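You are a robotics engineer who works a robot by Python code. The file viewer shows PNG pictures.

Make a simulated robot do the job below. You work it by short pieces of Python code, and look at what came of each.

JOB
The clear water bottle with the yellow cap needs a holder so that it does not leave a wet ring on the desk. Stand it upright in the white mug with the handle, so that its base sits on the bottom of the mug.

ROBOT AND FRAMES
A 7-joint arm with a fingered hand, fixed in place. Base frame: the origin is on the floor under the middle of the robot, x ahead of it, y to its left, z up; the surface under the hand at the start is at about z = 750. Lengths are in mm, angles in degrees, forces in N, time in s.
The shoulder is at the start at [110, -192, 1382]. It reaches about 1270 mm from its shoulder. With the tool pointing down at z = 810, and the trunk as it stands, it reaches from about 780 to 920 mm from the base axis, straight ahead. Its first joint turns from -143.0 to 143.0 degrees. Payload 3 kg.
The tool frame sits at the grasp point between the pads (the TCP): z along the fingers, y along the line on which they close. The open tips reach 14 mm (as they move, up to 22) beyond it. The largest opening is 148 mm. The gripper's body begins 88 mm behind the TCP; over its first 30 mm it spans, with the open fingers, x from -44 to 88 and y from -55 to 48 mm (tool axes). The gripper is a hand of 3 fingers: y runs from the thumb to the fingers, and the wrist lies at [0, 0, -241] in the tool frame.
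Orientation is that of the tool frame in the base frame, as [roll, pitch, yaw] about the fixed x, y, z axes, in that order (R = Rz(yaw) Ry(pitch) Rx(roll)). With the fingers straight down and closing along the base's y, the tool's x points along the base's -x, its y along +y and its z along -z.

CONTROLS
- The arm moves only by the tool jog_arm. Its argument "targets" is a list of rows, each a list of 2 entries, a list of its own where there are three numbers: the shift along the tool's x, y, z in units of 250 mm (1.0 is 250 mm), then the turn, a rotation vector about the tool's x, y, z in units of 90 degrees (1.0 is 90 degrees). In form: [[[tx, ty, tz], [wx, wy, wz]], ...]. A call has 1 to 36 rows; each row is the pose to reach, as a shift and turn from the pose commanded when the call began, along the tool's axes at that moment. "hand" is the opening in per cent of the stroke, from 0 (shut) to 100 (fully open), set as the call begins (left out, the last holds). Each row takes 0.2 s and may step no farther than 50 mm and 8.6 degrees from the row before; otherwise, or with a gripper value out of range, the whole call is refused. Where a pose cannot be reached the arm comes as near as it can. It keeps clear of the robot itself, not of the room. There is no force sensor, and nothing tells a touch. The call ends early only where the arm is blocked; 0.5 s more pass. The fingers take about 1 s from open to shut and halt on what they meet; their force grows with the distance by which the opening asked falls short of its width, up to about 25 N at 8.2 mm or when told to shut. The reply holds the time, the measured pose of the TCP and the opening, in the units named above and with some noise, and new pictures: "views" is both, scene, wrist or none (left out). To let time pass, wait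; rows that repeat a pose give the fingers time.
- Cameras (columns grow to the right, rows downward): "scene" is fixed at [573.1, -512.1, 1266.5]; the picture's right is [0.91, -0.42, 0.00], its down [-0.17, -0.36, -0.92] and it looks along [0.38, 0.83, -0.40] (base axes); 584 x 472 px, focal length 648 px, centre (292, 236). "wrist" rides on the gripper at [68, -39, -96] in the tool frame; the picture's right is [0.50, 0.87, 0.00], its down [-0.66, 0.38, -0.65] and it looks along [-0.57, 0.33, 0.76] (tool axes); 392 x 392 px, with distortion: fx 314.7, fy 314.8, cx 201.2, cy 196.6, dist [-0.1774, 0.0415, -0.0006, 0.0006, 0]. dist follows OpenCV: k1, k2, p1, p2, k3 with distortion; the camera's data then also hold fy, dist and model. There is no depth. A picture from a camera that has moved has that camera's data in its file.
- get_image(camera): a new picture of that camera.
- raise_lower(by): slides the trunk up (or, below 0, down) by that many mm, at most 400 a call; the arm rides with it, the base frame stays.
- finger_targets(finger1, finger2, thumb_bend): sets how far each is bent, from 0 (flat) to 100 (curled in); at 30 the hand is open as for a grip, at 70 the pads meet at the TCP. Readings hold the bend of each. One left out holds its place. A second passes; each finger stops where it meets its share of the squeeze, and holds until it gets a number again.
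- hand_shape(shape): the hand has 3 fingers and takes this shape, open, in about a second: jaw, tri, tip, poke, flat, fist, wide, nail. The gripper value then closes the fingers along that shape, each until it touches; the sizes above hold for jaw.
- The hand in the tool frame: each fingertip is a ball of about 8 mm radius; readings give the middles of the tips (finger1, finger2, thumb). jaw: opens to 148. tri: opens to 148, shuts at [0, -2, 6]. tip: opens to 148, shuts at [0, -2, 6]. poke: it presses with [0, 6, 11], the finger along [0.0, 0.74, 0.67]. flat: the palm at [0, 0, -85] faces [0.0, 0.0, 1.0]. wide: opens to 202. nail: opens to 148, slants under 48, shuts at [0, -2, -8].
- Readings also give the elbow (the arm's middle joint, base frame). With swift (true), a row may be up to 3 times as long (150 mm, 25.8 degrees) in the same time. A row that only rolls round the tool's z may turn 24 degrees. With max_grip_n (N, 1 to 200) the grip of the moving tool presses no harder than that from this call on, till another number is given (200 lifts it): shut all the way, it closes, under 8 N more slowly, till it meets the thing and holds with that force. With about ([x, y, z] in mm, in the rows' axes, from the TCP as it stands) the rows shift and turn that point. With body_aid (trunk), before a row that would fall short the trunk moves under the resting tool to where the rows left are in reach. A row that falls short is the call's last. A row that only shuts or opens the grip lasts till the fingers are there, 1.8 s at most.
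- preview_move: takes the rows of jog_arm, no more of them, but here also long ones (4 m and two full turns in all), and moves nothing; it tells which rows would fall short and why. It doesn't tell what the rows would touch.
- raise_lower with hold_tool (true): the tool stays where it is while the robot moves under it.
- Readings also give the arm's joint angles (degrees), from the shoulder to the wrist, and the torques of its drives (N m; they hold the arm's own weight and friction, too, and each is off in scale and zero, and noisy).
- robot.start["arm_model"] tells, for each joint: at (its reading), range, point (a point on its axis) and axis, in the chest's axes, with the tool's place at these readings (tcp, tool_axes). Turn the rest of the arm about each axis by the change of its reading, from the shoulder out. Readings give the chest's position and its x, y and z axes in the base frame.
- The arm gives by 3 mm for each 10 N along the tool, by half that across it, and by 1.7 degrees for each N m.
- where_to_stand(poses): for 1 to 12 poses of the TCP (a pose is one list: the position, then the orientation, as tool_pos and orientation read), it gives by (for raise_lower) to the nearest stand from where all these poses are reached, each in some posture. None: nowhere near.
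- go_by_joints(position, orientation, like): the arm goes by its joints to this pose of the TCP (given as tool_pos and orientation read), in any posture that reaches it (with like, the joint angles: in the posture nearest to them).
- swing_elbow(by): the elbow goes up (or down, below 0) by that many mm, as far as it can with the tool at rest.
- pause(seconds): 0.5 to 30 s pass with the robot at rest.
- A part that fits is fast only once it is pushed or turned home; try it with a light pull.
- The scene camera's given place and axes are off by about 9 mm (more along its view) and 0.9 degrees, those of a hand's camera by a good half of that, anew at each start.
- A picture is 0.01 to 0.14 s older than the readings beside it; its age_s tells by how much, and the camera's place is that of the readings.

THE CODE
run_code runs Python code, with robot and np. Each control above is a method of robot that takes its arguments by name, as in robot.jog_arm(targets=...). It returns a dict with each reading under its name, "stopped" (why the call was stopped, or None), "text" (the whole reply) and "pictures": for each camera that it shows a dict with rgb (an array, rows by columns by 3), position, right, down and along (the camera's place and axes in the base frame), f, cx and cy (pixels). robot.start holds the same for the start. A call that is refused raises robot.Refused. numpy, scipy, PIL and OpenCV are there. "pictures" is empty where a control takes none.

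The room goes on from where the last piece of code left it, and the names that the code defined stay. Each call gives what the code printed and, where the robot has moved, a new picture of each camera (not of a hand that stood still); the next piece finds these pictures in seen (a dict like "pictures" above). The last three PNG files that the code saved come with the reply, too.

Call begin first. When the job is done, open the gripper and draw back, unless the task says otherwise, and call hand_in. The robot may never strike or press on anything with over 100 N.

Request:
begin()

```text
The code runs in /workdir/runs/start0.
clock: 0.0
tool_pos: [900.0, -89.7, 994.9]
orientation: [179.9, -0.1, 180.0]
gripper_width: 147.5
shape: jaw
bend: [30.0, 30.0, 30.0]
fingertips: [[71.6, 41.5, 6.1], [-71.3, 41.3, 6.1], [-0.1, -81.5, 6.7]]
joint angles: [27.1, 37.4, -23.5, -2.7, 16.0, -31.5, -71.0]
joint torques: [-1.28, 18.14, 2.41, 4.62, 0.2, 0.09, -0.06]
elbow: [653.4, -173.7, 1330.8]
trunk travel left (down, up): [-500.0, 390.0]
chest position: [3.5, -3.1, 1296.3]
chest axes: [[1.0, -0.0002, -0.0024], [0.0002, 1.0, 0.0013], [0.0024, -0.0013, 1.0]]
at 0 s; pictures: scene, wrist
```

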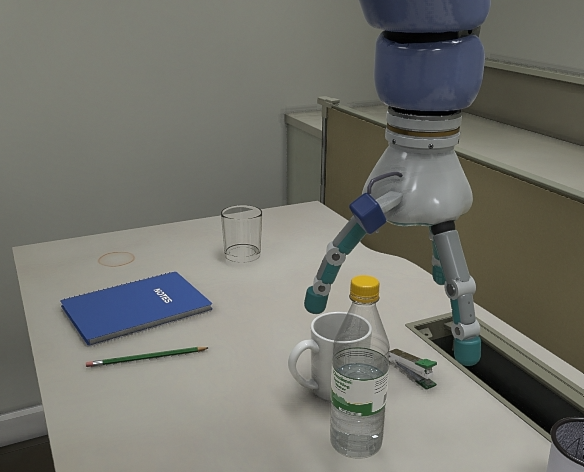

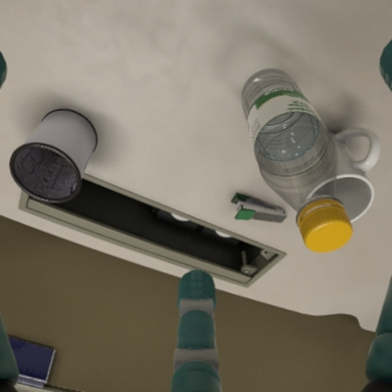

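```python
from PIL import Image
import cv2
print(robot.start.keys())
for k,v in robot.start['pictures'].items():
    print(k,{a:b for a,b in v.items() if a!='rgb'})
print(robot.start['arm_model'])
P0=robot.start['pictures']
def up(rgb,name,box=None,s=3):
    im=Image.fromarray(rgb)
    if box: im=im.crop(box)
    im=im.resize((im.width*s,im.height*s),Image.BICUBIC); im.save(name)
up(P0['scene']['rgb'],'a.png',(260,250,460,472),5)
up(P0['wrist']['rgb'],'b.png',None,3)
```

```text
dict_keys(['stopped', 'text', 'clock', 'tool_pos', 'orientation', 'gripper_width', 'shape', 'bend', 'fingertips', 'joint angles', 'joint torques', 'elbow', 'trunk travel left (down, up)', 'chest position', 'chest axes', 'pictures', 'arm_model'])
scene {'position': array([ 573.1, -512.1, 1266.5]), 'right': array([ 0.9087, -0.4175,  0.    ]), 'down': array([-0.1665, -0.3623, -0.9171]), 'along': array([ 0.3829,  0.8333, -0.3987]), 'f': 648.4, 'cx': 292.0, 'cy': 236.0, 'age_s': 0.051}
wrist {'position': array([ 832.7, -130.7, 1091.5]), 'right': array([-0.5006,  0.8657,  0.0013]), 'down': array([0.6552, 0.3779, 0.6541]), 'along': array([ 0.5657,  0.3283, -0.7563]), 'f': 314.7, 'cx': 201.2, 'cy': 196.6, 'fy': 314.8, 'dist': array([-0.1774,  0.0415, -0.0006,  0.0006,  0.    ]), 'model': 'radial', 'age_s': 0.013}
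{'at': [27.13, 37.37, -23.53, -2.69, 16.01, -31.47, -70.96], 'range': [[-141.0, 141.0], [-24.0, 37.0], [-36.0, 36.0], [-17.0, 37.0], [-164.0, 164.0], [-39.0, 39.0], [-172.0, 172.0]], 'point': [[106.7, -190.3, 85.6], [218.4, -247.5, -83.3], [358.5, -283.6, -25.5], [649.7, -172.1, 35.5], [724.6, -146.2, 41.9], [895.1, -87.7, -56.3], [895.3, -87.7, -116.3]], 'axis': [[0.0024, -0.0013, -1.0], [-1.3681, -2.6699, 0.0001], [0.674, -0.3454, -1.8511], [1.1692, -3.6611, 1.1089], [0.9422, 0.3253, 0.0804], [0.9784, -2.836, 0.0072], [0.004, -0.0012, -1.0]], 'slides': [False, False, False, False, False, False, False], 'tcp': [896.1, -87.9, -297.0], 'tool_axes': [[-1.0, 0.0001, -0.004], [0.0001, 1.0, -0.0012], [0.004, -0.0012, -1.0]]}
at 0 s; pictures: a.png, b.png
```

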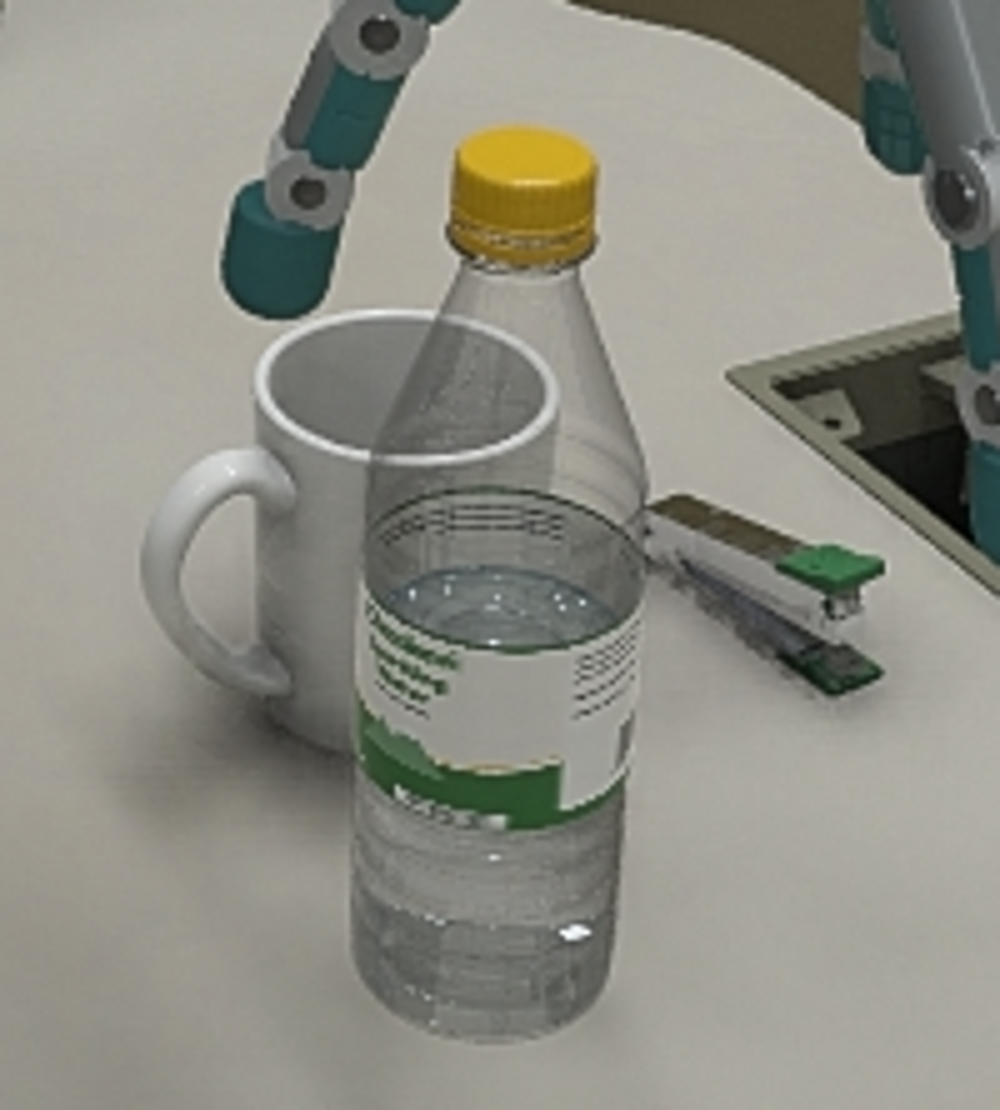

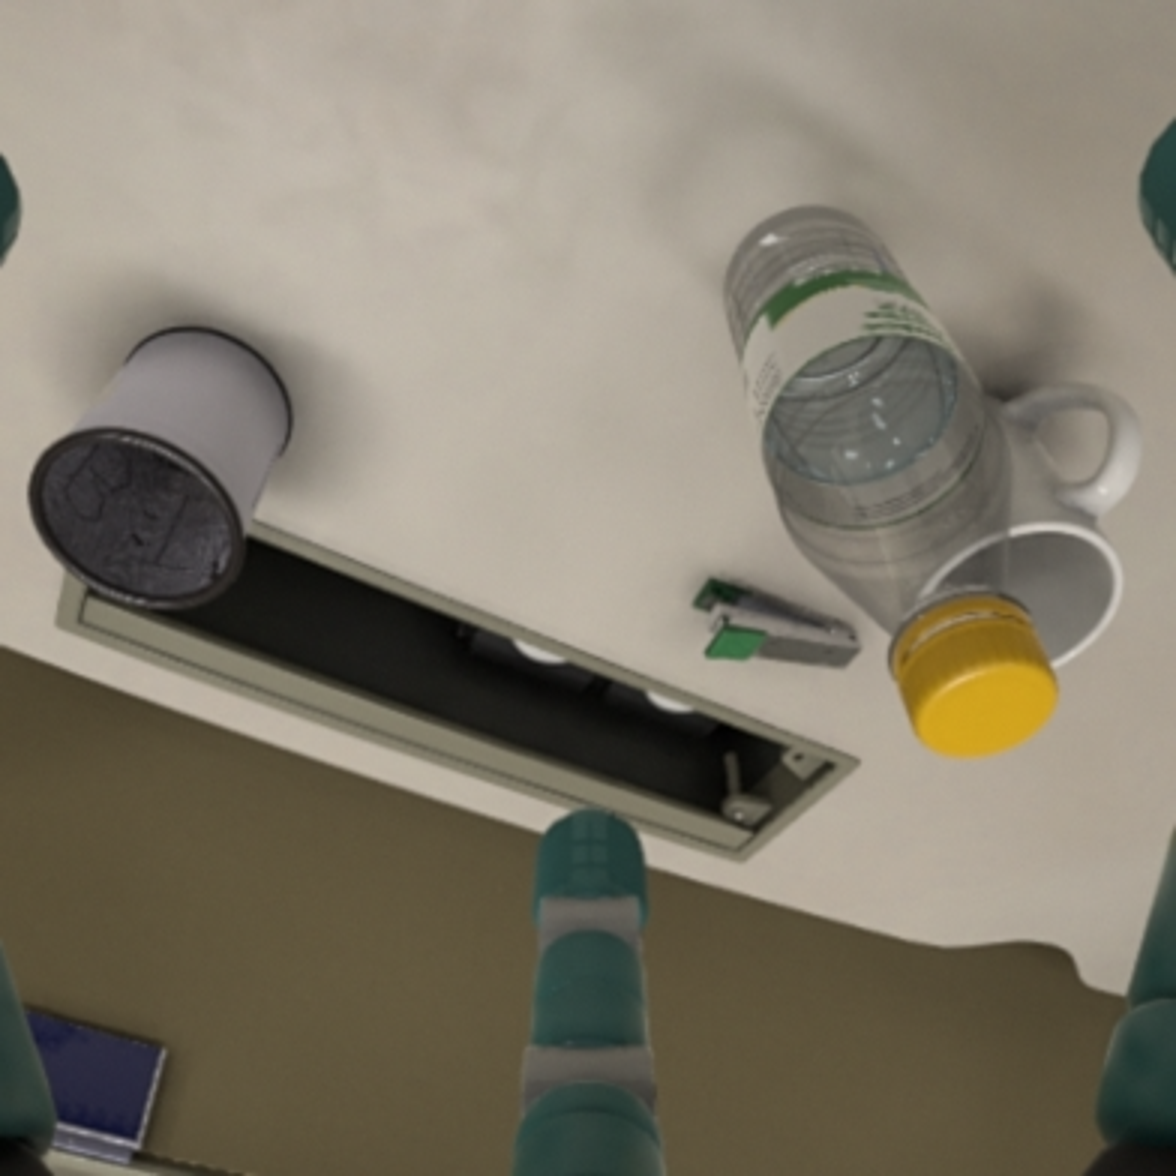

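```python
from scipy.spatial.transform import Rotation as Rot
from scipy.optimize import least_squares
def KD(c):
    K=np.array([[c['f'],0,c['cx']],[0,c.get('fy',c['f']),c['cy']],[0,0,1.]]); return K,np.array(c.get('dist',np.zeros(5)),float)
def Rc(c): return np.array([c['right'],c['down'],c['along']],float)
def ray(c,u,v):
    K,D=KD(c)
    p=cv2.undistortPointsIter(np.array([[[u,v]]],float),K,D,None,None,(3,50,1e-9))[0,0]
    d=Rc(c).T@np.array([p[0],p[1],1.]); return np.array(c['position'],float),d/np.linalg.norm(d)
def proj(c,P):
    K,D=KD(c); P=np.atleast_2d(P).astype(float)
    Q=(P-c['position'])@Rc(c).T
    return cv2.projectPoints(Q,np.zeros(3),np.zeros(3),K,D)[0][:,0]
def onz(c,u,v,z):
    o,d=ray(c,u,v); return o+d*(z-o[2])/d[2]
def tri(rs):
    A=np.zeros((3,3));b=np.zeros(3)
    for o,d in rs:
        M=np.eye(3)-np.outer(d,d);A+=M;b+=M@o
    p=np.linalg.solve(A,b)
    return p,[np.linalg.norm(np.cross(p-o,d)) for o,d in rs]
S=P0['scene'];W=P0['wrist']
print('cap',tri([ray(S,365.2-.4,282-.4),ray(W,328.3-.3,236-.3)]))
print('mug',tri([ray(S,341.2-.4,327.6-.4),ray(W,340,199)]))
print('stapler',tri([ray(S,260+832/5,250+567/5),ray(W,736/3,643/3)]))
print('tray corner',tri([ray(S,260+726/5,250+376/5),ray(W,860/3,762/3)]))
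print('bottle base',onz(S,260+483/5,250+965/5,750))
print(proj(S,[[900-71.6,-89.7+41.5,989],[971,-48.4,989],[900,-171,988.5]]))
```

```text
cap (array([951.45992776,  82.10537923, 901.79368369]), [np.float64(7.521831754977947), np.float64(7.521831754977956)])
mug (array([971.54756035, 176.41858   , 779.05856148]), [np.float64(5.531557149460785), np.float64(5.531557149460684)])
stapler (array([1071.33217869,   94.7490998 ,  748.48091672]), [np.float64(13.140676871381324), np.float64(13.140676871381697)])
tray corner (array([1157.77390097,  266.73974906,  694.42725167]), [np.float64(15.166431351866246), np.float64(15.166431351866093)])
bottle base [887.02596878  -7.13327578 750.        ]
[[333.75406113 283.86137095]
 [459.71925262 256.21532593]
 [484.73850516 331.89817704]]
at 0 s; pictures: none, as the robot has not moved
```

```python
def Rof(o): return Rot.from_euler('xyz',o,degrees=True)
last=dict(robot.start)
LOG=[]
def keep(r,tag=''):
    global last
    last=r
    if r.get('pictures'): LOG.append((tag,r))
    return r
def show(r):
    for k in ['stopped','clock','tool_pos','orientation','gripper_width','bend','fingertips','joint angles','joint torques','trunk travel left (down, up)']:
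        print(k,r.get(k))
def rows_to(p,R,step=25,ang=5,p0=None,R0=None,extra=0):
    p0=np.array(last['tool_pos']) if p0 is None else np.array(p0,float)
    R0=Rof(last['orientation']) if R0 is None else R0
    d=R0.inv().apply(np.array(p,float)-p0); w=(R0.inv()*R).as_rotvec(degrees=True)
    n=int(max(1,np.ceil(np.linalg.norm(d)/step),np.ceil(np.linalg.norm(w)/ang)))
    rows=[[list(map(float,d*i/n/250)),list(map(float,w*i/n/90))] for i in range(1,n+1)]
    return rows+[rows[-1]]*extra
def move(p,R,step=25,ang=5,tag='',views='both',extra=1,**kw):
    r=robot.jog_arm(targets=rows_to(p,R,step,ang,extra=extra),views=views,**kw)
    return keep(r,tag)
DOWN=Rof([180,0,180])
def Ryaw(a): return Rot.from_euler('z',a,degrees=True)*DOWN
LOG.append(('start',robot.start))
for p in [[900,-90,1060],[900,0,1060],[900,80,1060],[850,0,1060],[920,100,950],[900,20,930]]:
    print(p,robot.preview_move(targets=rows_to(p,DOWN,50))['text'])
```

```text
[900, -90, 1060] every row is in reach
fingertips at the last pose, as now bent (base frame): [[828.0, -49.0, 1056.0], [970.0, -49.0, 1056.0], [899.0, -172.0, 1056.0]]
[900, 0, 1060] every row is in reach
fingertips at the last pose, as now bent (base frame): [[828.0, 41.0, 1055.0], [970.0, 41.0, 1056.0], [899.0, -82.0, 1056.0]]
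[900, 80, 1060] every row is in reach
fingertips at the last pose, as now bent (base frame): [[829.0, 121.0, 1055.0], [971.0, 121.0, 1056.0], [899.0, -2.0, 1056.0]]
[850, 0, 1060] every row is in reach
fingertips at the last pose, as now bent (base frame): [[778.0, 41.0, 1055.0], [920.0, 41.0, 1056.0], [849.0, -82.0, 1056.0]]
[920, 100, 950] would fall short: row 4 (row 4: the arm can't take that pose from this posture; short by 25.0 mm and 0.0 degrees; no clear posture reaches the last pose from here; it does with the tool turned by [15.0, 0.0, 0.0] degrees about the base axes; with body_aid the robot looks for a place from which the rows are in reach)
fingertips at the last pose, as now bent (base frame): [[849.0, 141.0, 945.0], [991.0, 141.0, 946.0], [920.0, 18.0, 946.0]]
[900, 20, 930] every row is in reach
fingertips at the last pose, as now bent (base frame): [[829.0, 61.0, 925.0], [971.0, 61.0, 926.0], [900.0, -62.0, 926.0]]
at 0 s; pictures: scene, wrist
```

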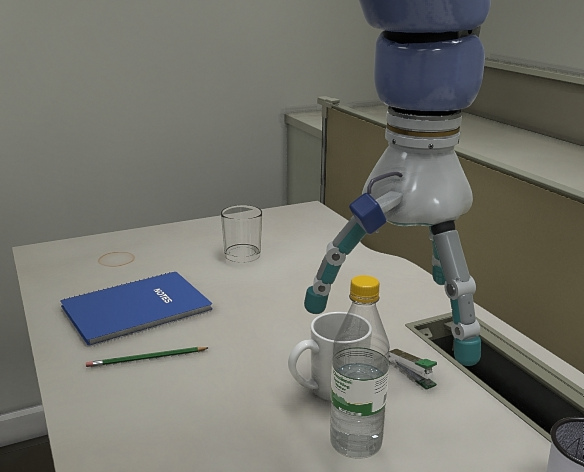

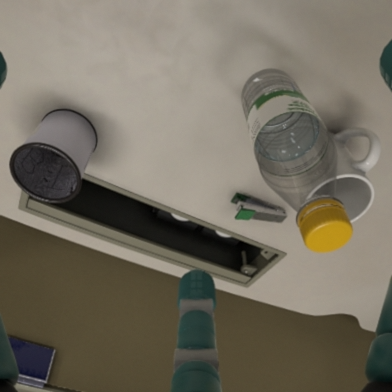

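```python
r=move([900,-90,1060],DOWN,tag='A',extra=2); show(r)
r=move([860,10,1060],DOWN,tag='B',extra=2); show(r)
up(LOG[-2][1]['pictures']['wrist']['rgb'],'a.png',None,3)
up(LOG[-1][1]['pictures']['wrist']['rgb'],'b.png',None,3)
```

```text
stopped None
clock 2.2
tool_pos [899.5, -89.7, 1061.4]
orientation [179.9, -0.2, 180.0]
gripper_width 147.5
bend [30.0, 30.0, 30.0]
fingertips [[71.6, 41.5, 6.1], [-71.3, 41.3, 6.1], [-0.1, -81.5, 6.7]]
joint angles [26.1, 35.6, -21.7, 2.5, 12.5, -37.3, -69.2]
joint torques [-2.08, 18.39, 1.5, 4.92, 0.27, 0.0, -0.05]
trunk travel left (down, up) [-500.0, 390.0]
stopped None
clock 3.8
tool_pos [859.8, 9.4, 1059.9]
orientation [-179.7, 0.3, 179.9]
gripper_width 147.5
bend [30.0, 30.0, 30.0]
fingertips [[71.6, 41.5, 6.1], [-71.3, 41.3, 6.1], [-0.1, -81.5, 6.7]]
joint angles [25.2, 35.2, -26.1, 3.8, 12.9, -38.0, -58.6]
joint torques [-1.76, 16.22, 2.12, 3.84, 0.31, 0.16, -0.02]
trunk travel left (down, up) [-496.0, 394.0]
at 4 s; pictures: scene, wrist, a.png, b.png
```

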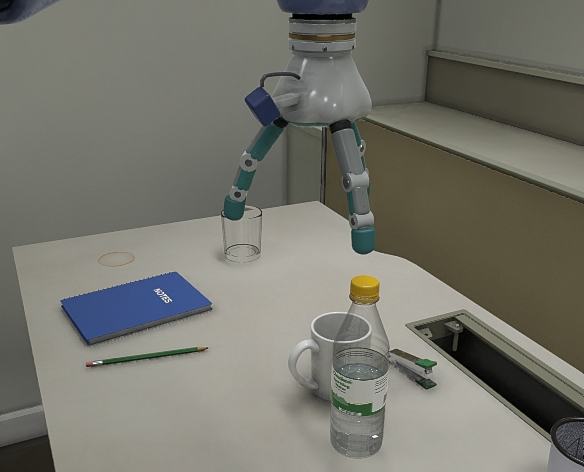

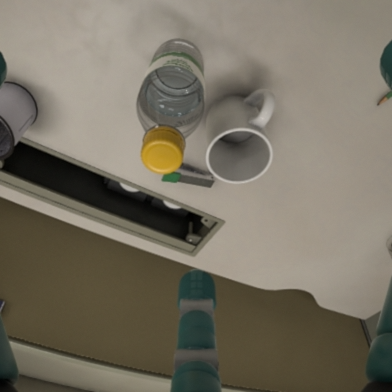

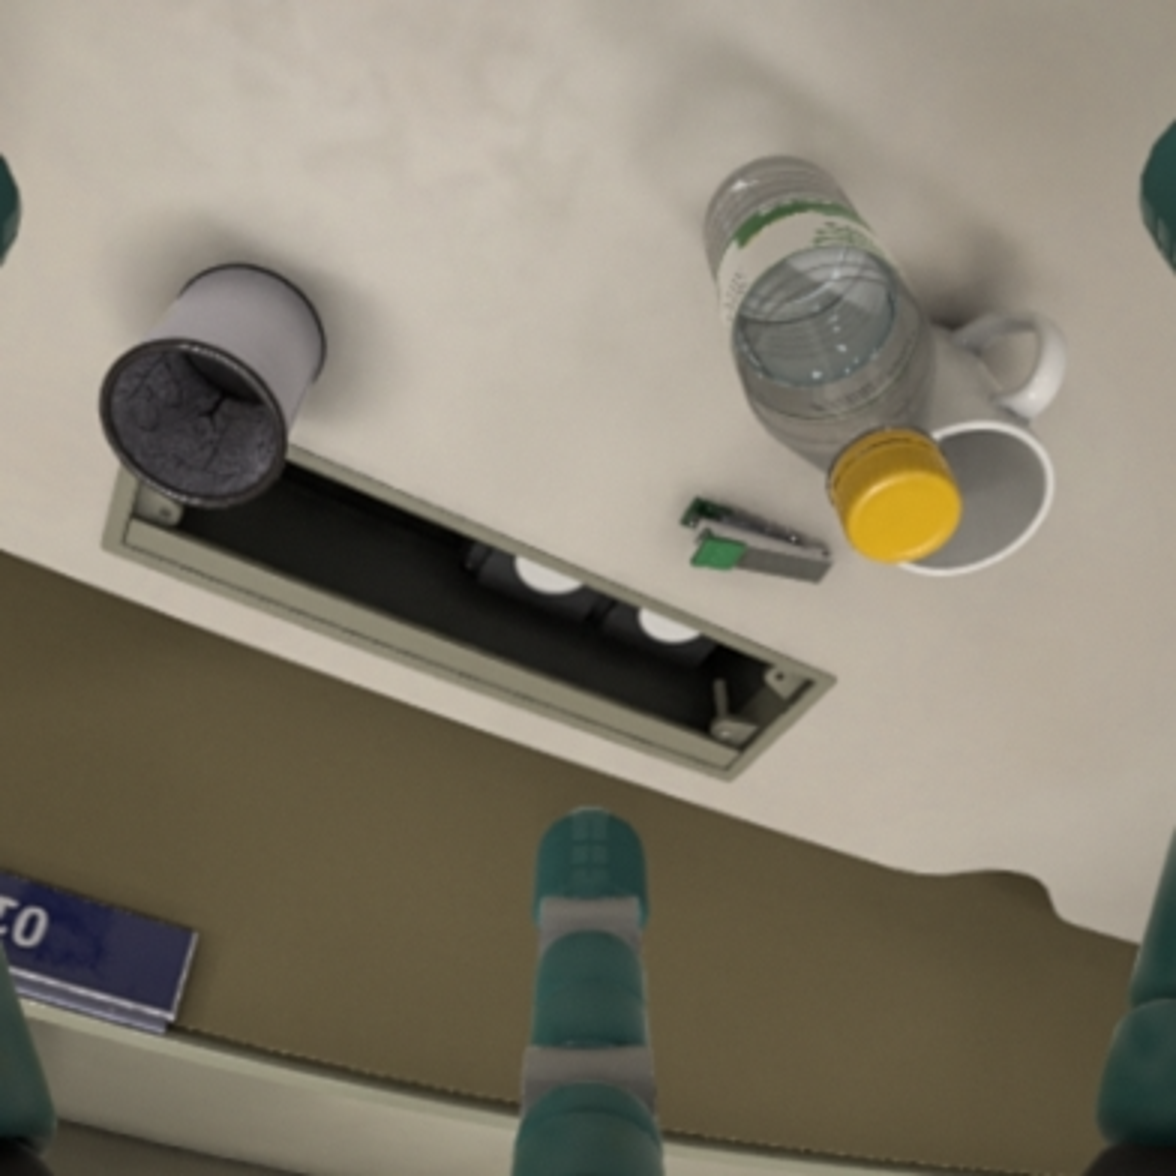

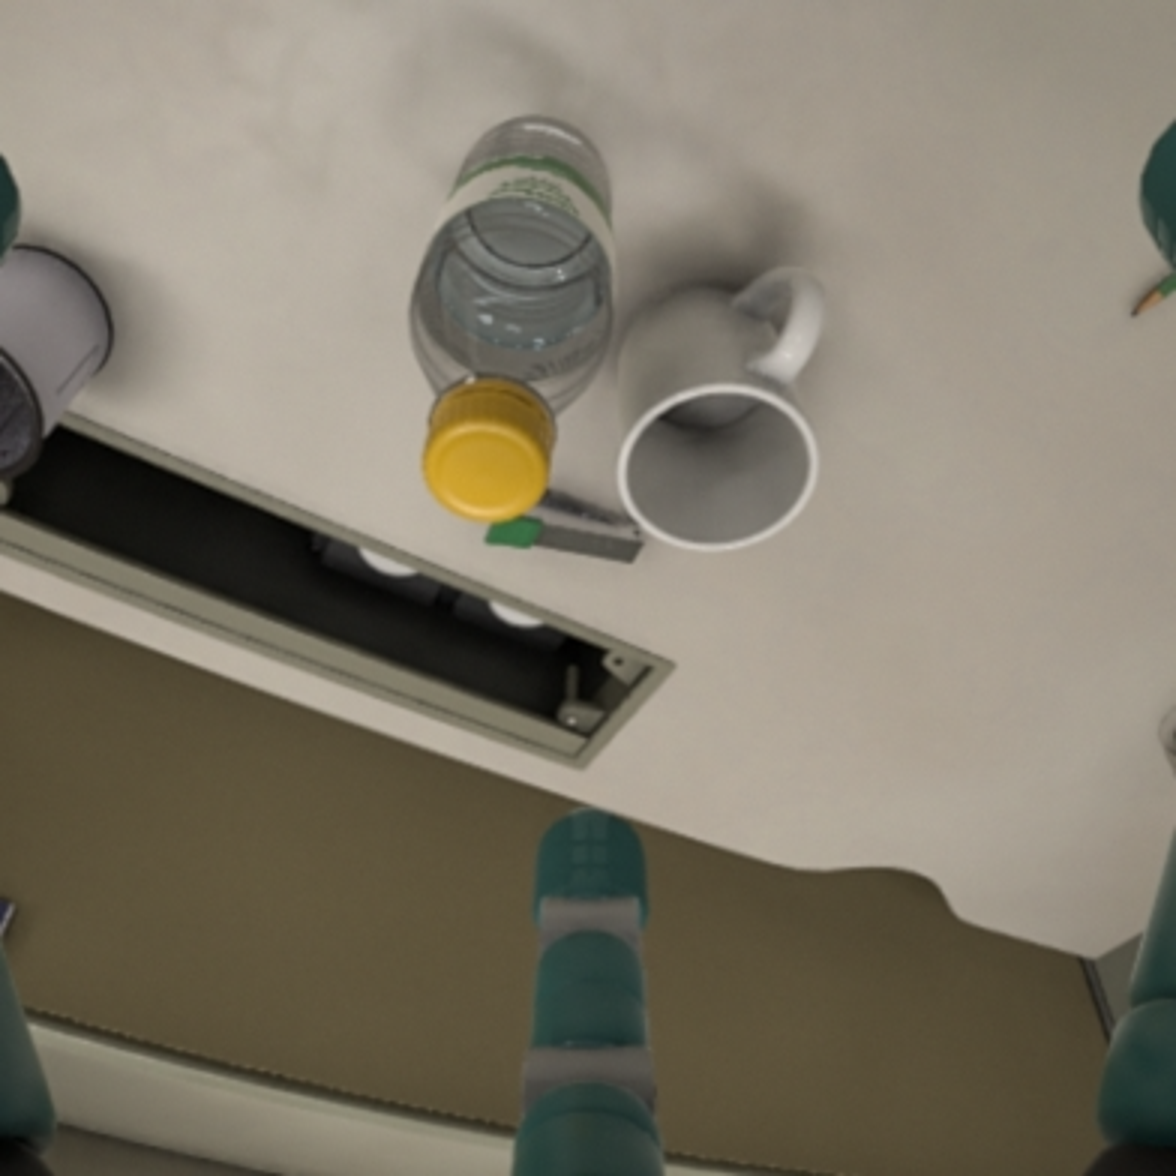

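```python
print('cap',tri([ray(LOG[0][1]['pictures']['wrist'],328,235.7),ray(LOG[1][1]['pictures']['wrist'],902/3-.3,518/3-.3),ray(LOG[2][1]['pictures']['wrist'],486/3-.3,472/3-.3)]))
print('corner',tri([ray(LOG[0][1]['pictures']['wrist'],860/3-.3,762/3-.3),ray(LOG[1][1]['pictures']['wrist'],836/3-.3,680/3-.3),ray(LOG[2][1]['pictures']['wrist'],677/3-.3,663/3-.3)]))
for p,a in [([880,80,1050],0),([890,90,1050],-60),([890,30,1050],60),([900,80,1050],-120)]:
    print(p,a,robot.preview_move(targets=rows_to(p,Ryaw(a),50,8))['text'])
```

```text
cap (array([916.76831345,   8.63126474, 964.47614755]), [np.float64(0.5327199716964343), np.float64(0.40746584294718785), np.float64(0.13122232378532428)])
corner (array([1131.34857914,  215.28308878,  745.50859831]), [np.float64(0.7703265286038457), np.float64(1.0614413367131506), np.float64(1.0648375366247667)])
[880, 80, 1050] 0 every row is in reach
fingertips at the last pose, as now bent (base frame): [[809.0, 121.0, 1044.0], [951.0, 122.0, 1044.0], [880.0, -1.0, 1044.0]]
[890, 90, 1050] -60 every row is in reach
fingertips at the last pose, as now bent (base frame): [[890.0, 173.0, 1044.0], [961.0, 50.0, 1044.0], [819.0, 49.0, 1044.0]]
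[890, 30, 1050] 60 every row is in reach
fingertips at the last pose, as now bent (base frame): [[819.0, -10.0, 1044.0], [890.0, 113.0, 1044.0], [961.0, -10.0, 1044.0]]
[900, 80, 1050] -120 every row is in reach
fingertips at the last pose, as now bent (base frame): [[971.0, 122.0, 1044.0], [900.0, -1.0, 1044.0], [829.0, 121.0, 1044.0]]
at 4 s; pictures: scene, wrist
```

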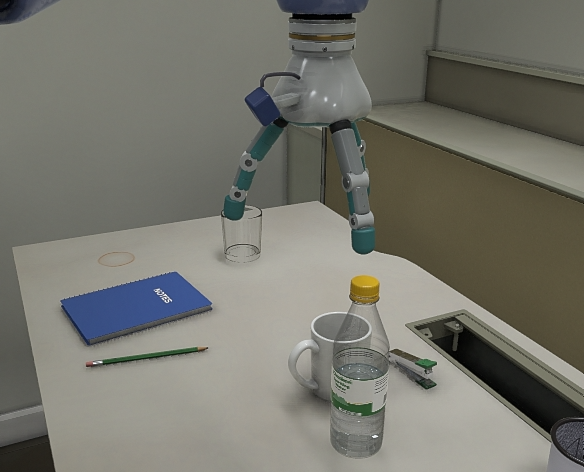

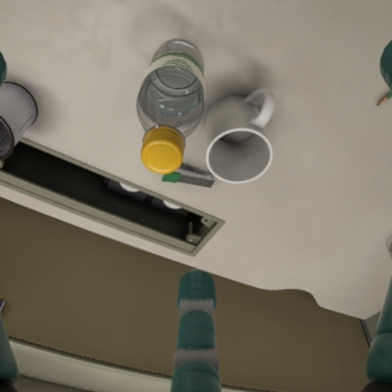

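```python
def mv(p,a,tag,**k):
    r=move(p,Ryaw(a),tag=tag,extra=3,**k); print(tag,r['stopped'],r['tool_pos'],r['orientation'],r['joint angles']); return r
mv([880,80,1050],0,'C')
mv([890,90,1050],-60,'D')
mv([900,80,1050],-120,'E')
for n,i in zip('abc',[-3,-2,-1]): up(LOG[i][1]['pictures']['wrist']['rgb'],n+'.png',None,3)
```

```text
C None [880.6, 80.9, 1051.0] [179.9, -0.1, 179.9] [6.1, 35.5, -16.9, 1.3, 9.6, -36.2, -60.3]
D None [889.8, 90.8, 1049.6] [180.0, -0.1, 120.0] [-0.7, 35.1, -12.7, 1.4, 6.9, -36.4, -2.5]
E None [900.2, 78.8, 1050.0] [180.0, -0.3, 60.4] [-4.8, 34.1, -9.4, 2.9, 4.4, -37.7, 54.5]
at 12 s; pictures: scene, wrist, a.png, b.png, c.png
```

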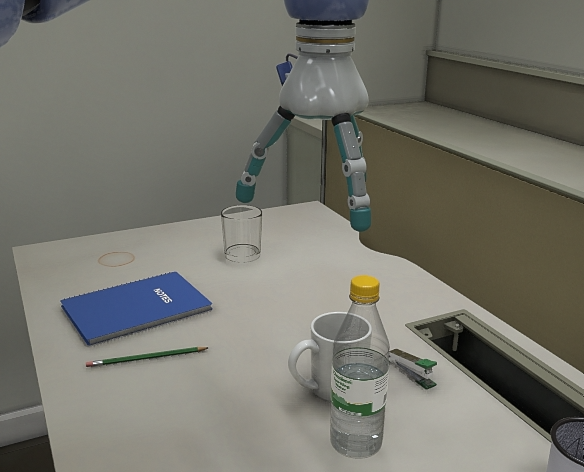

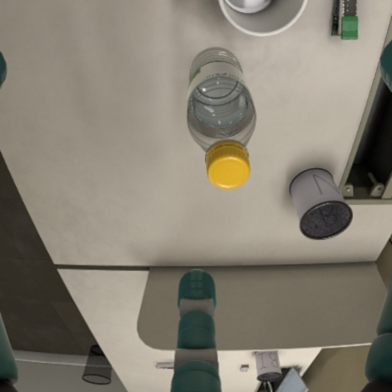

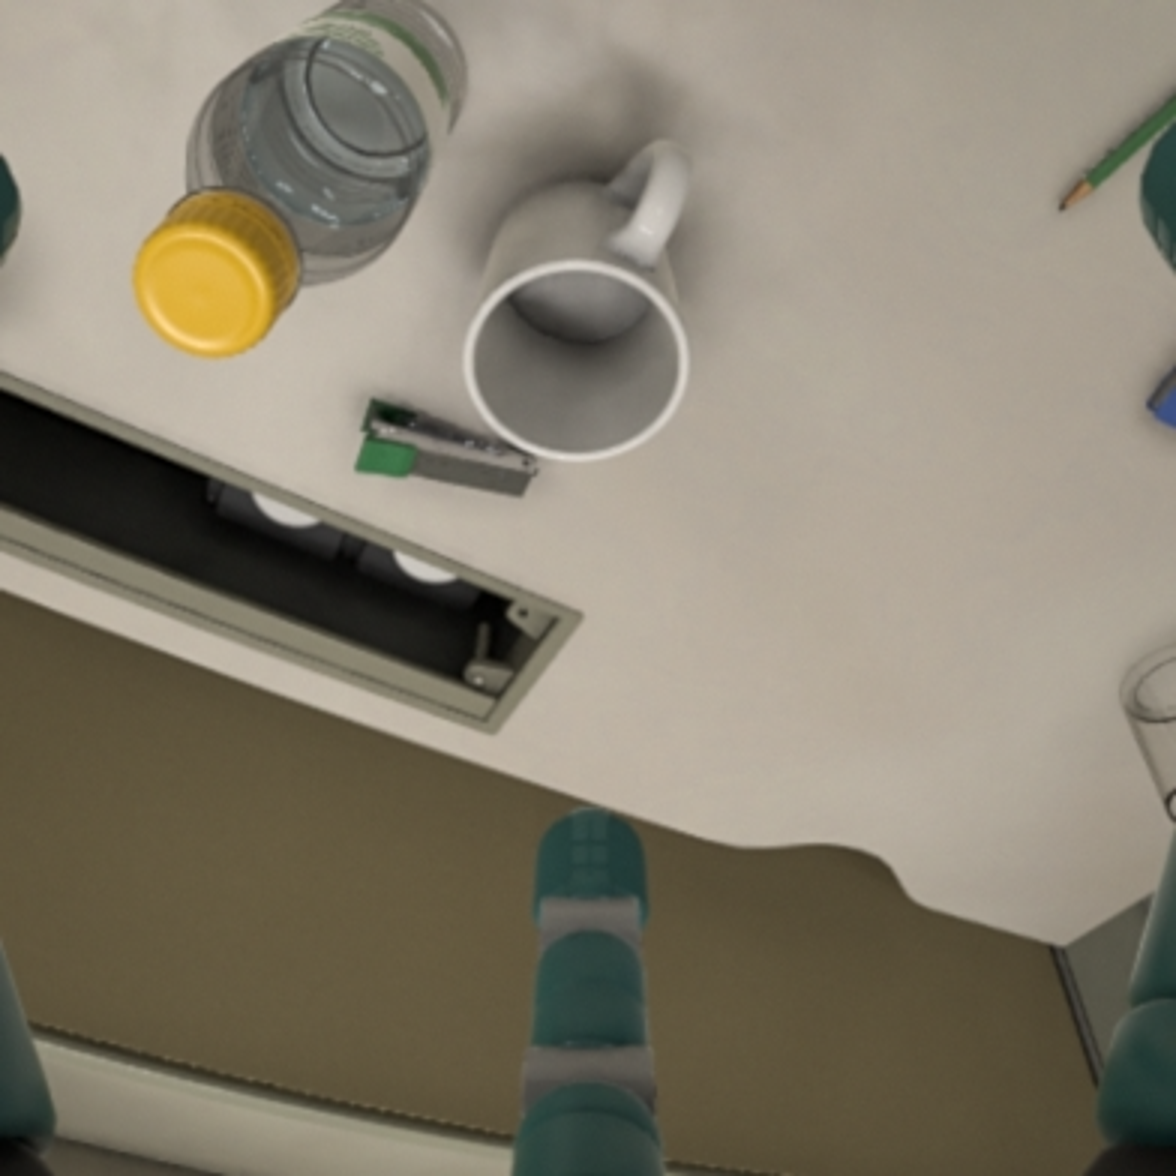

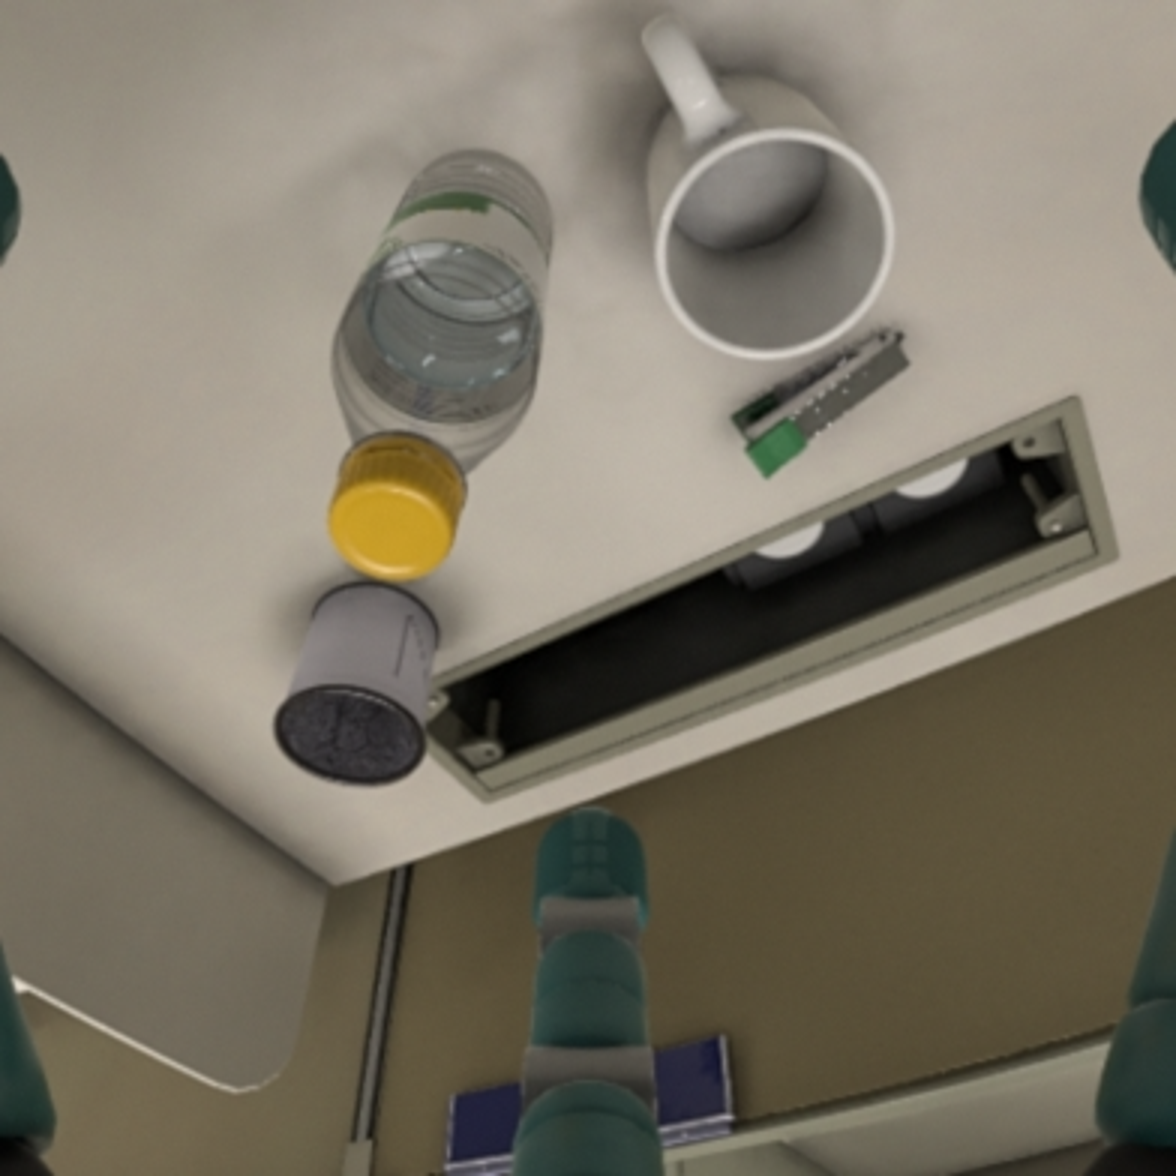

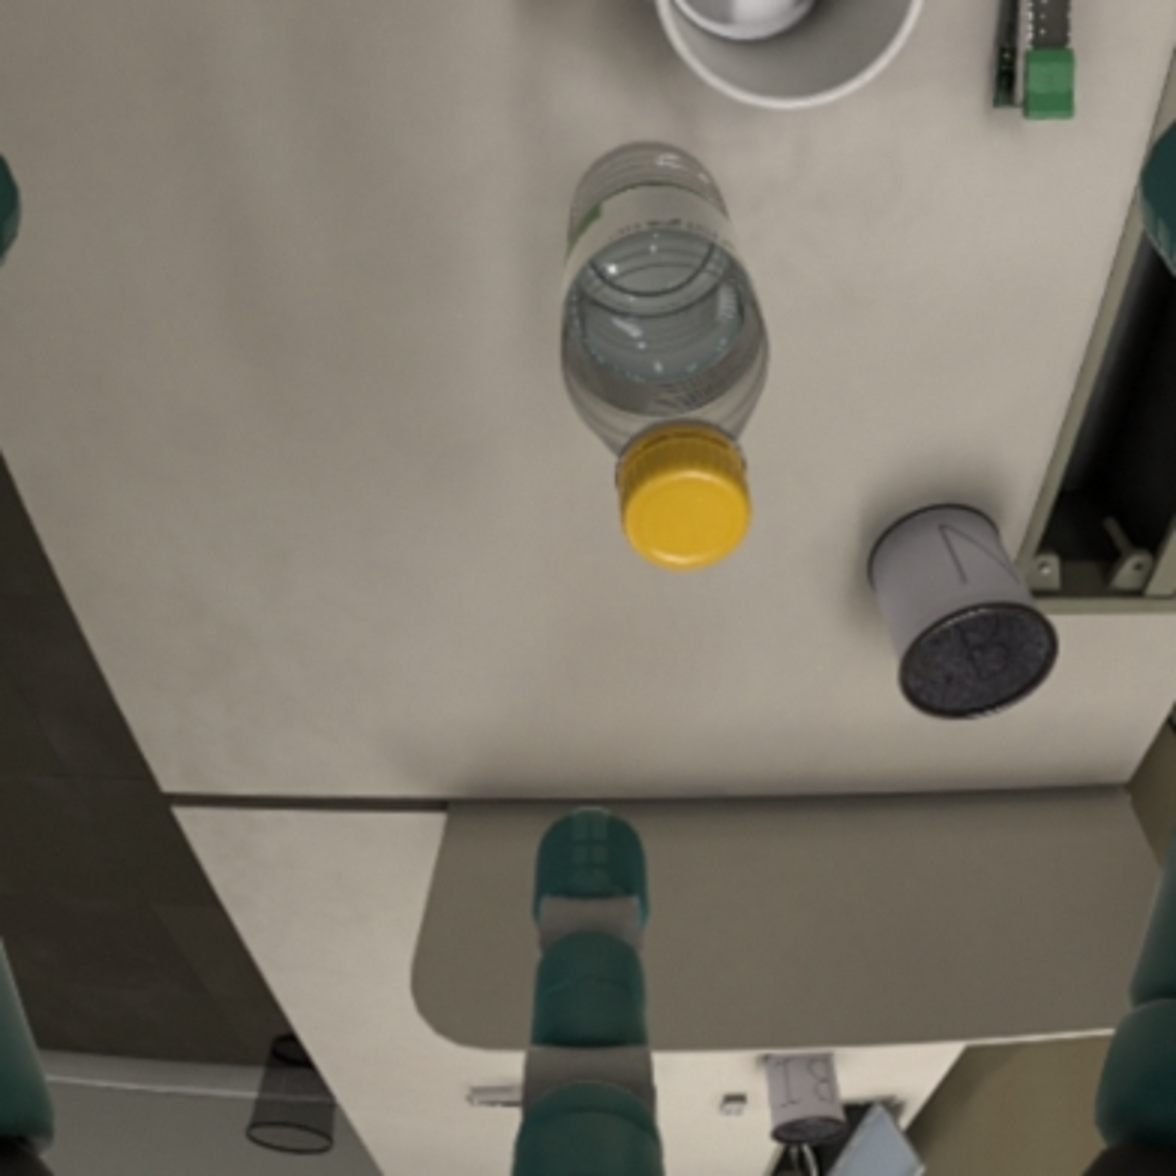

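```python
mv([900,140,1040],-100,'F')
mv([900,20,1050],0,'G')
mv([900,-10,1050],70,'H')
for n,i in zip('abc',[-3,-2,-1]): up(LOG[i][1]['pictures']['wrist']['rgb'],n+'.png',None,3)
```

```text
F None [898.8, 104.7, 1044.9] [179.9, 0.1, 68.8] [-20.5, 36.2, -0.2, -1.3, -0.1, -34.5, 42.0]
G None [899.9, 20.1, 1049.8] [179.7, 0.3, 180.0] [9.9, 34.2, -16.5, 3.2, 7.4, -37.6, -64.7]
H None [899.5, -10.2, 1049.7] [-180.0, -0.3, -110.0] [14.7, 34.4, -18.3, 3.2, 8.1, -37.7, -135.6]
at 24 s; pictures: scene, wrist, a.png, b.png, c.png
```

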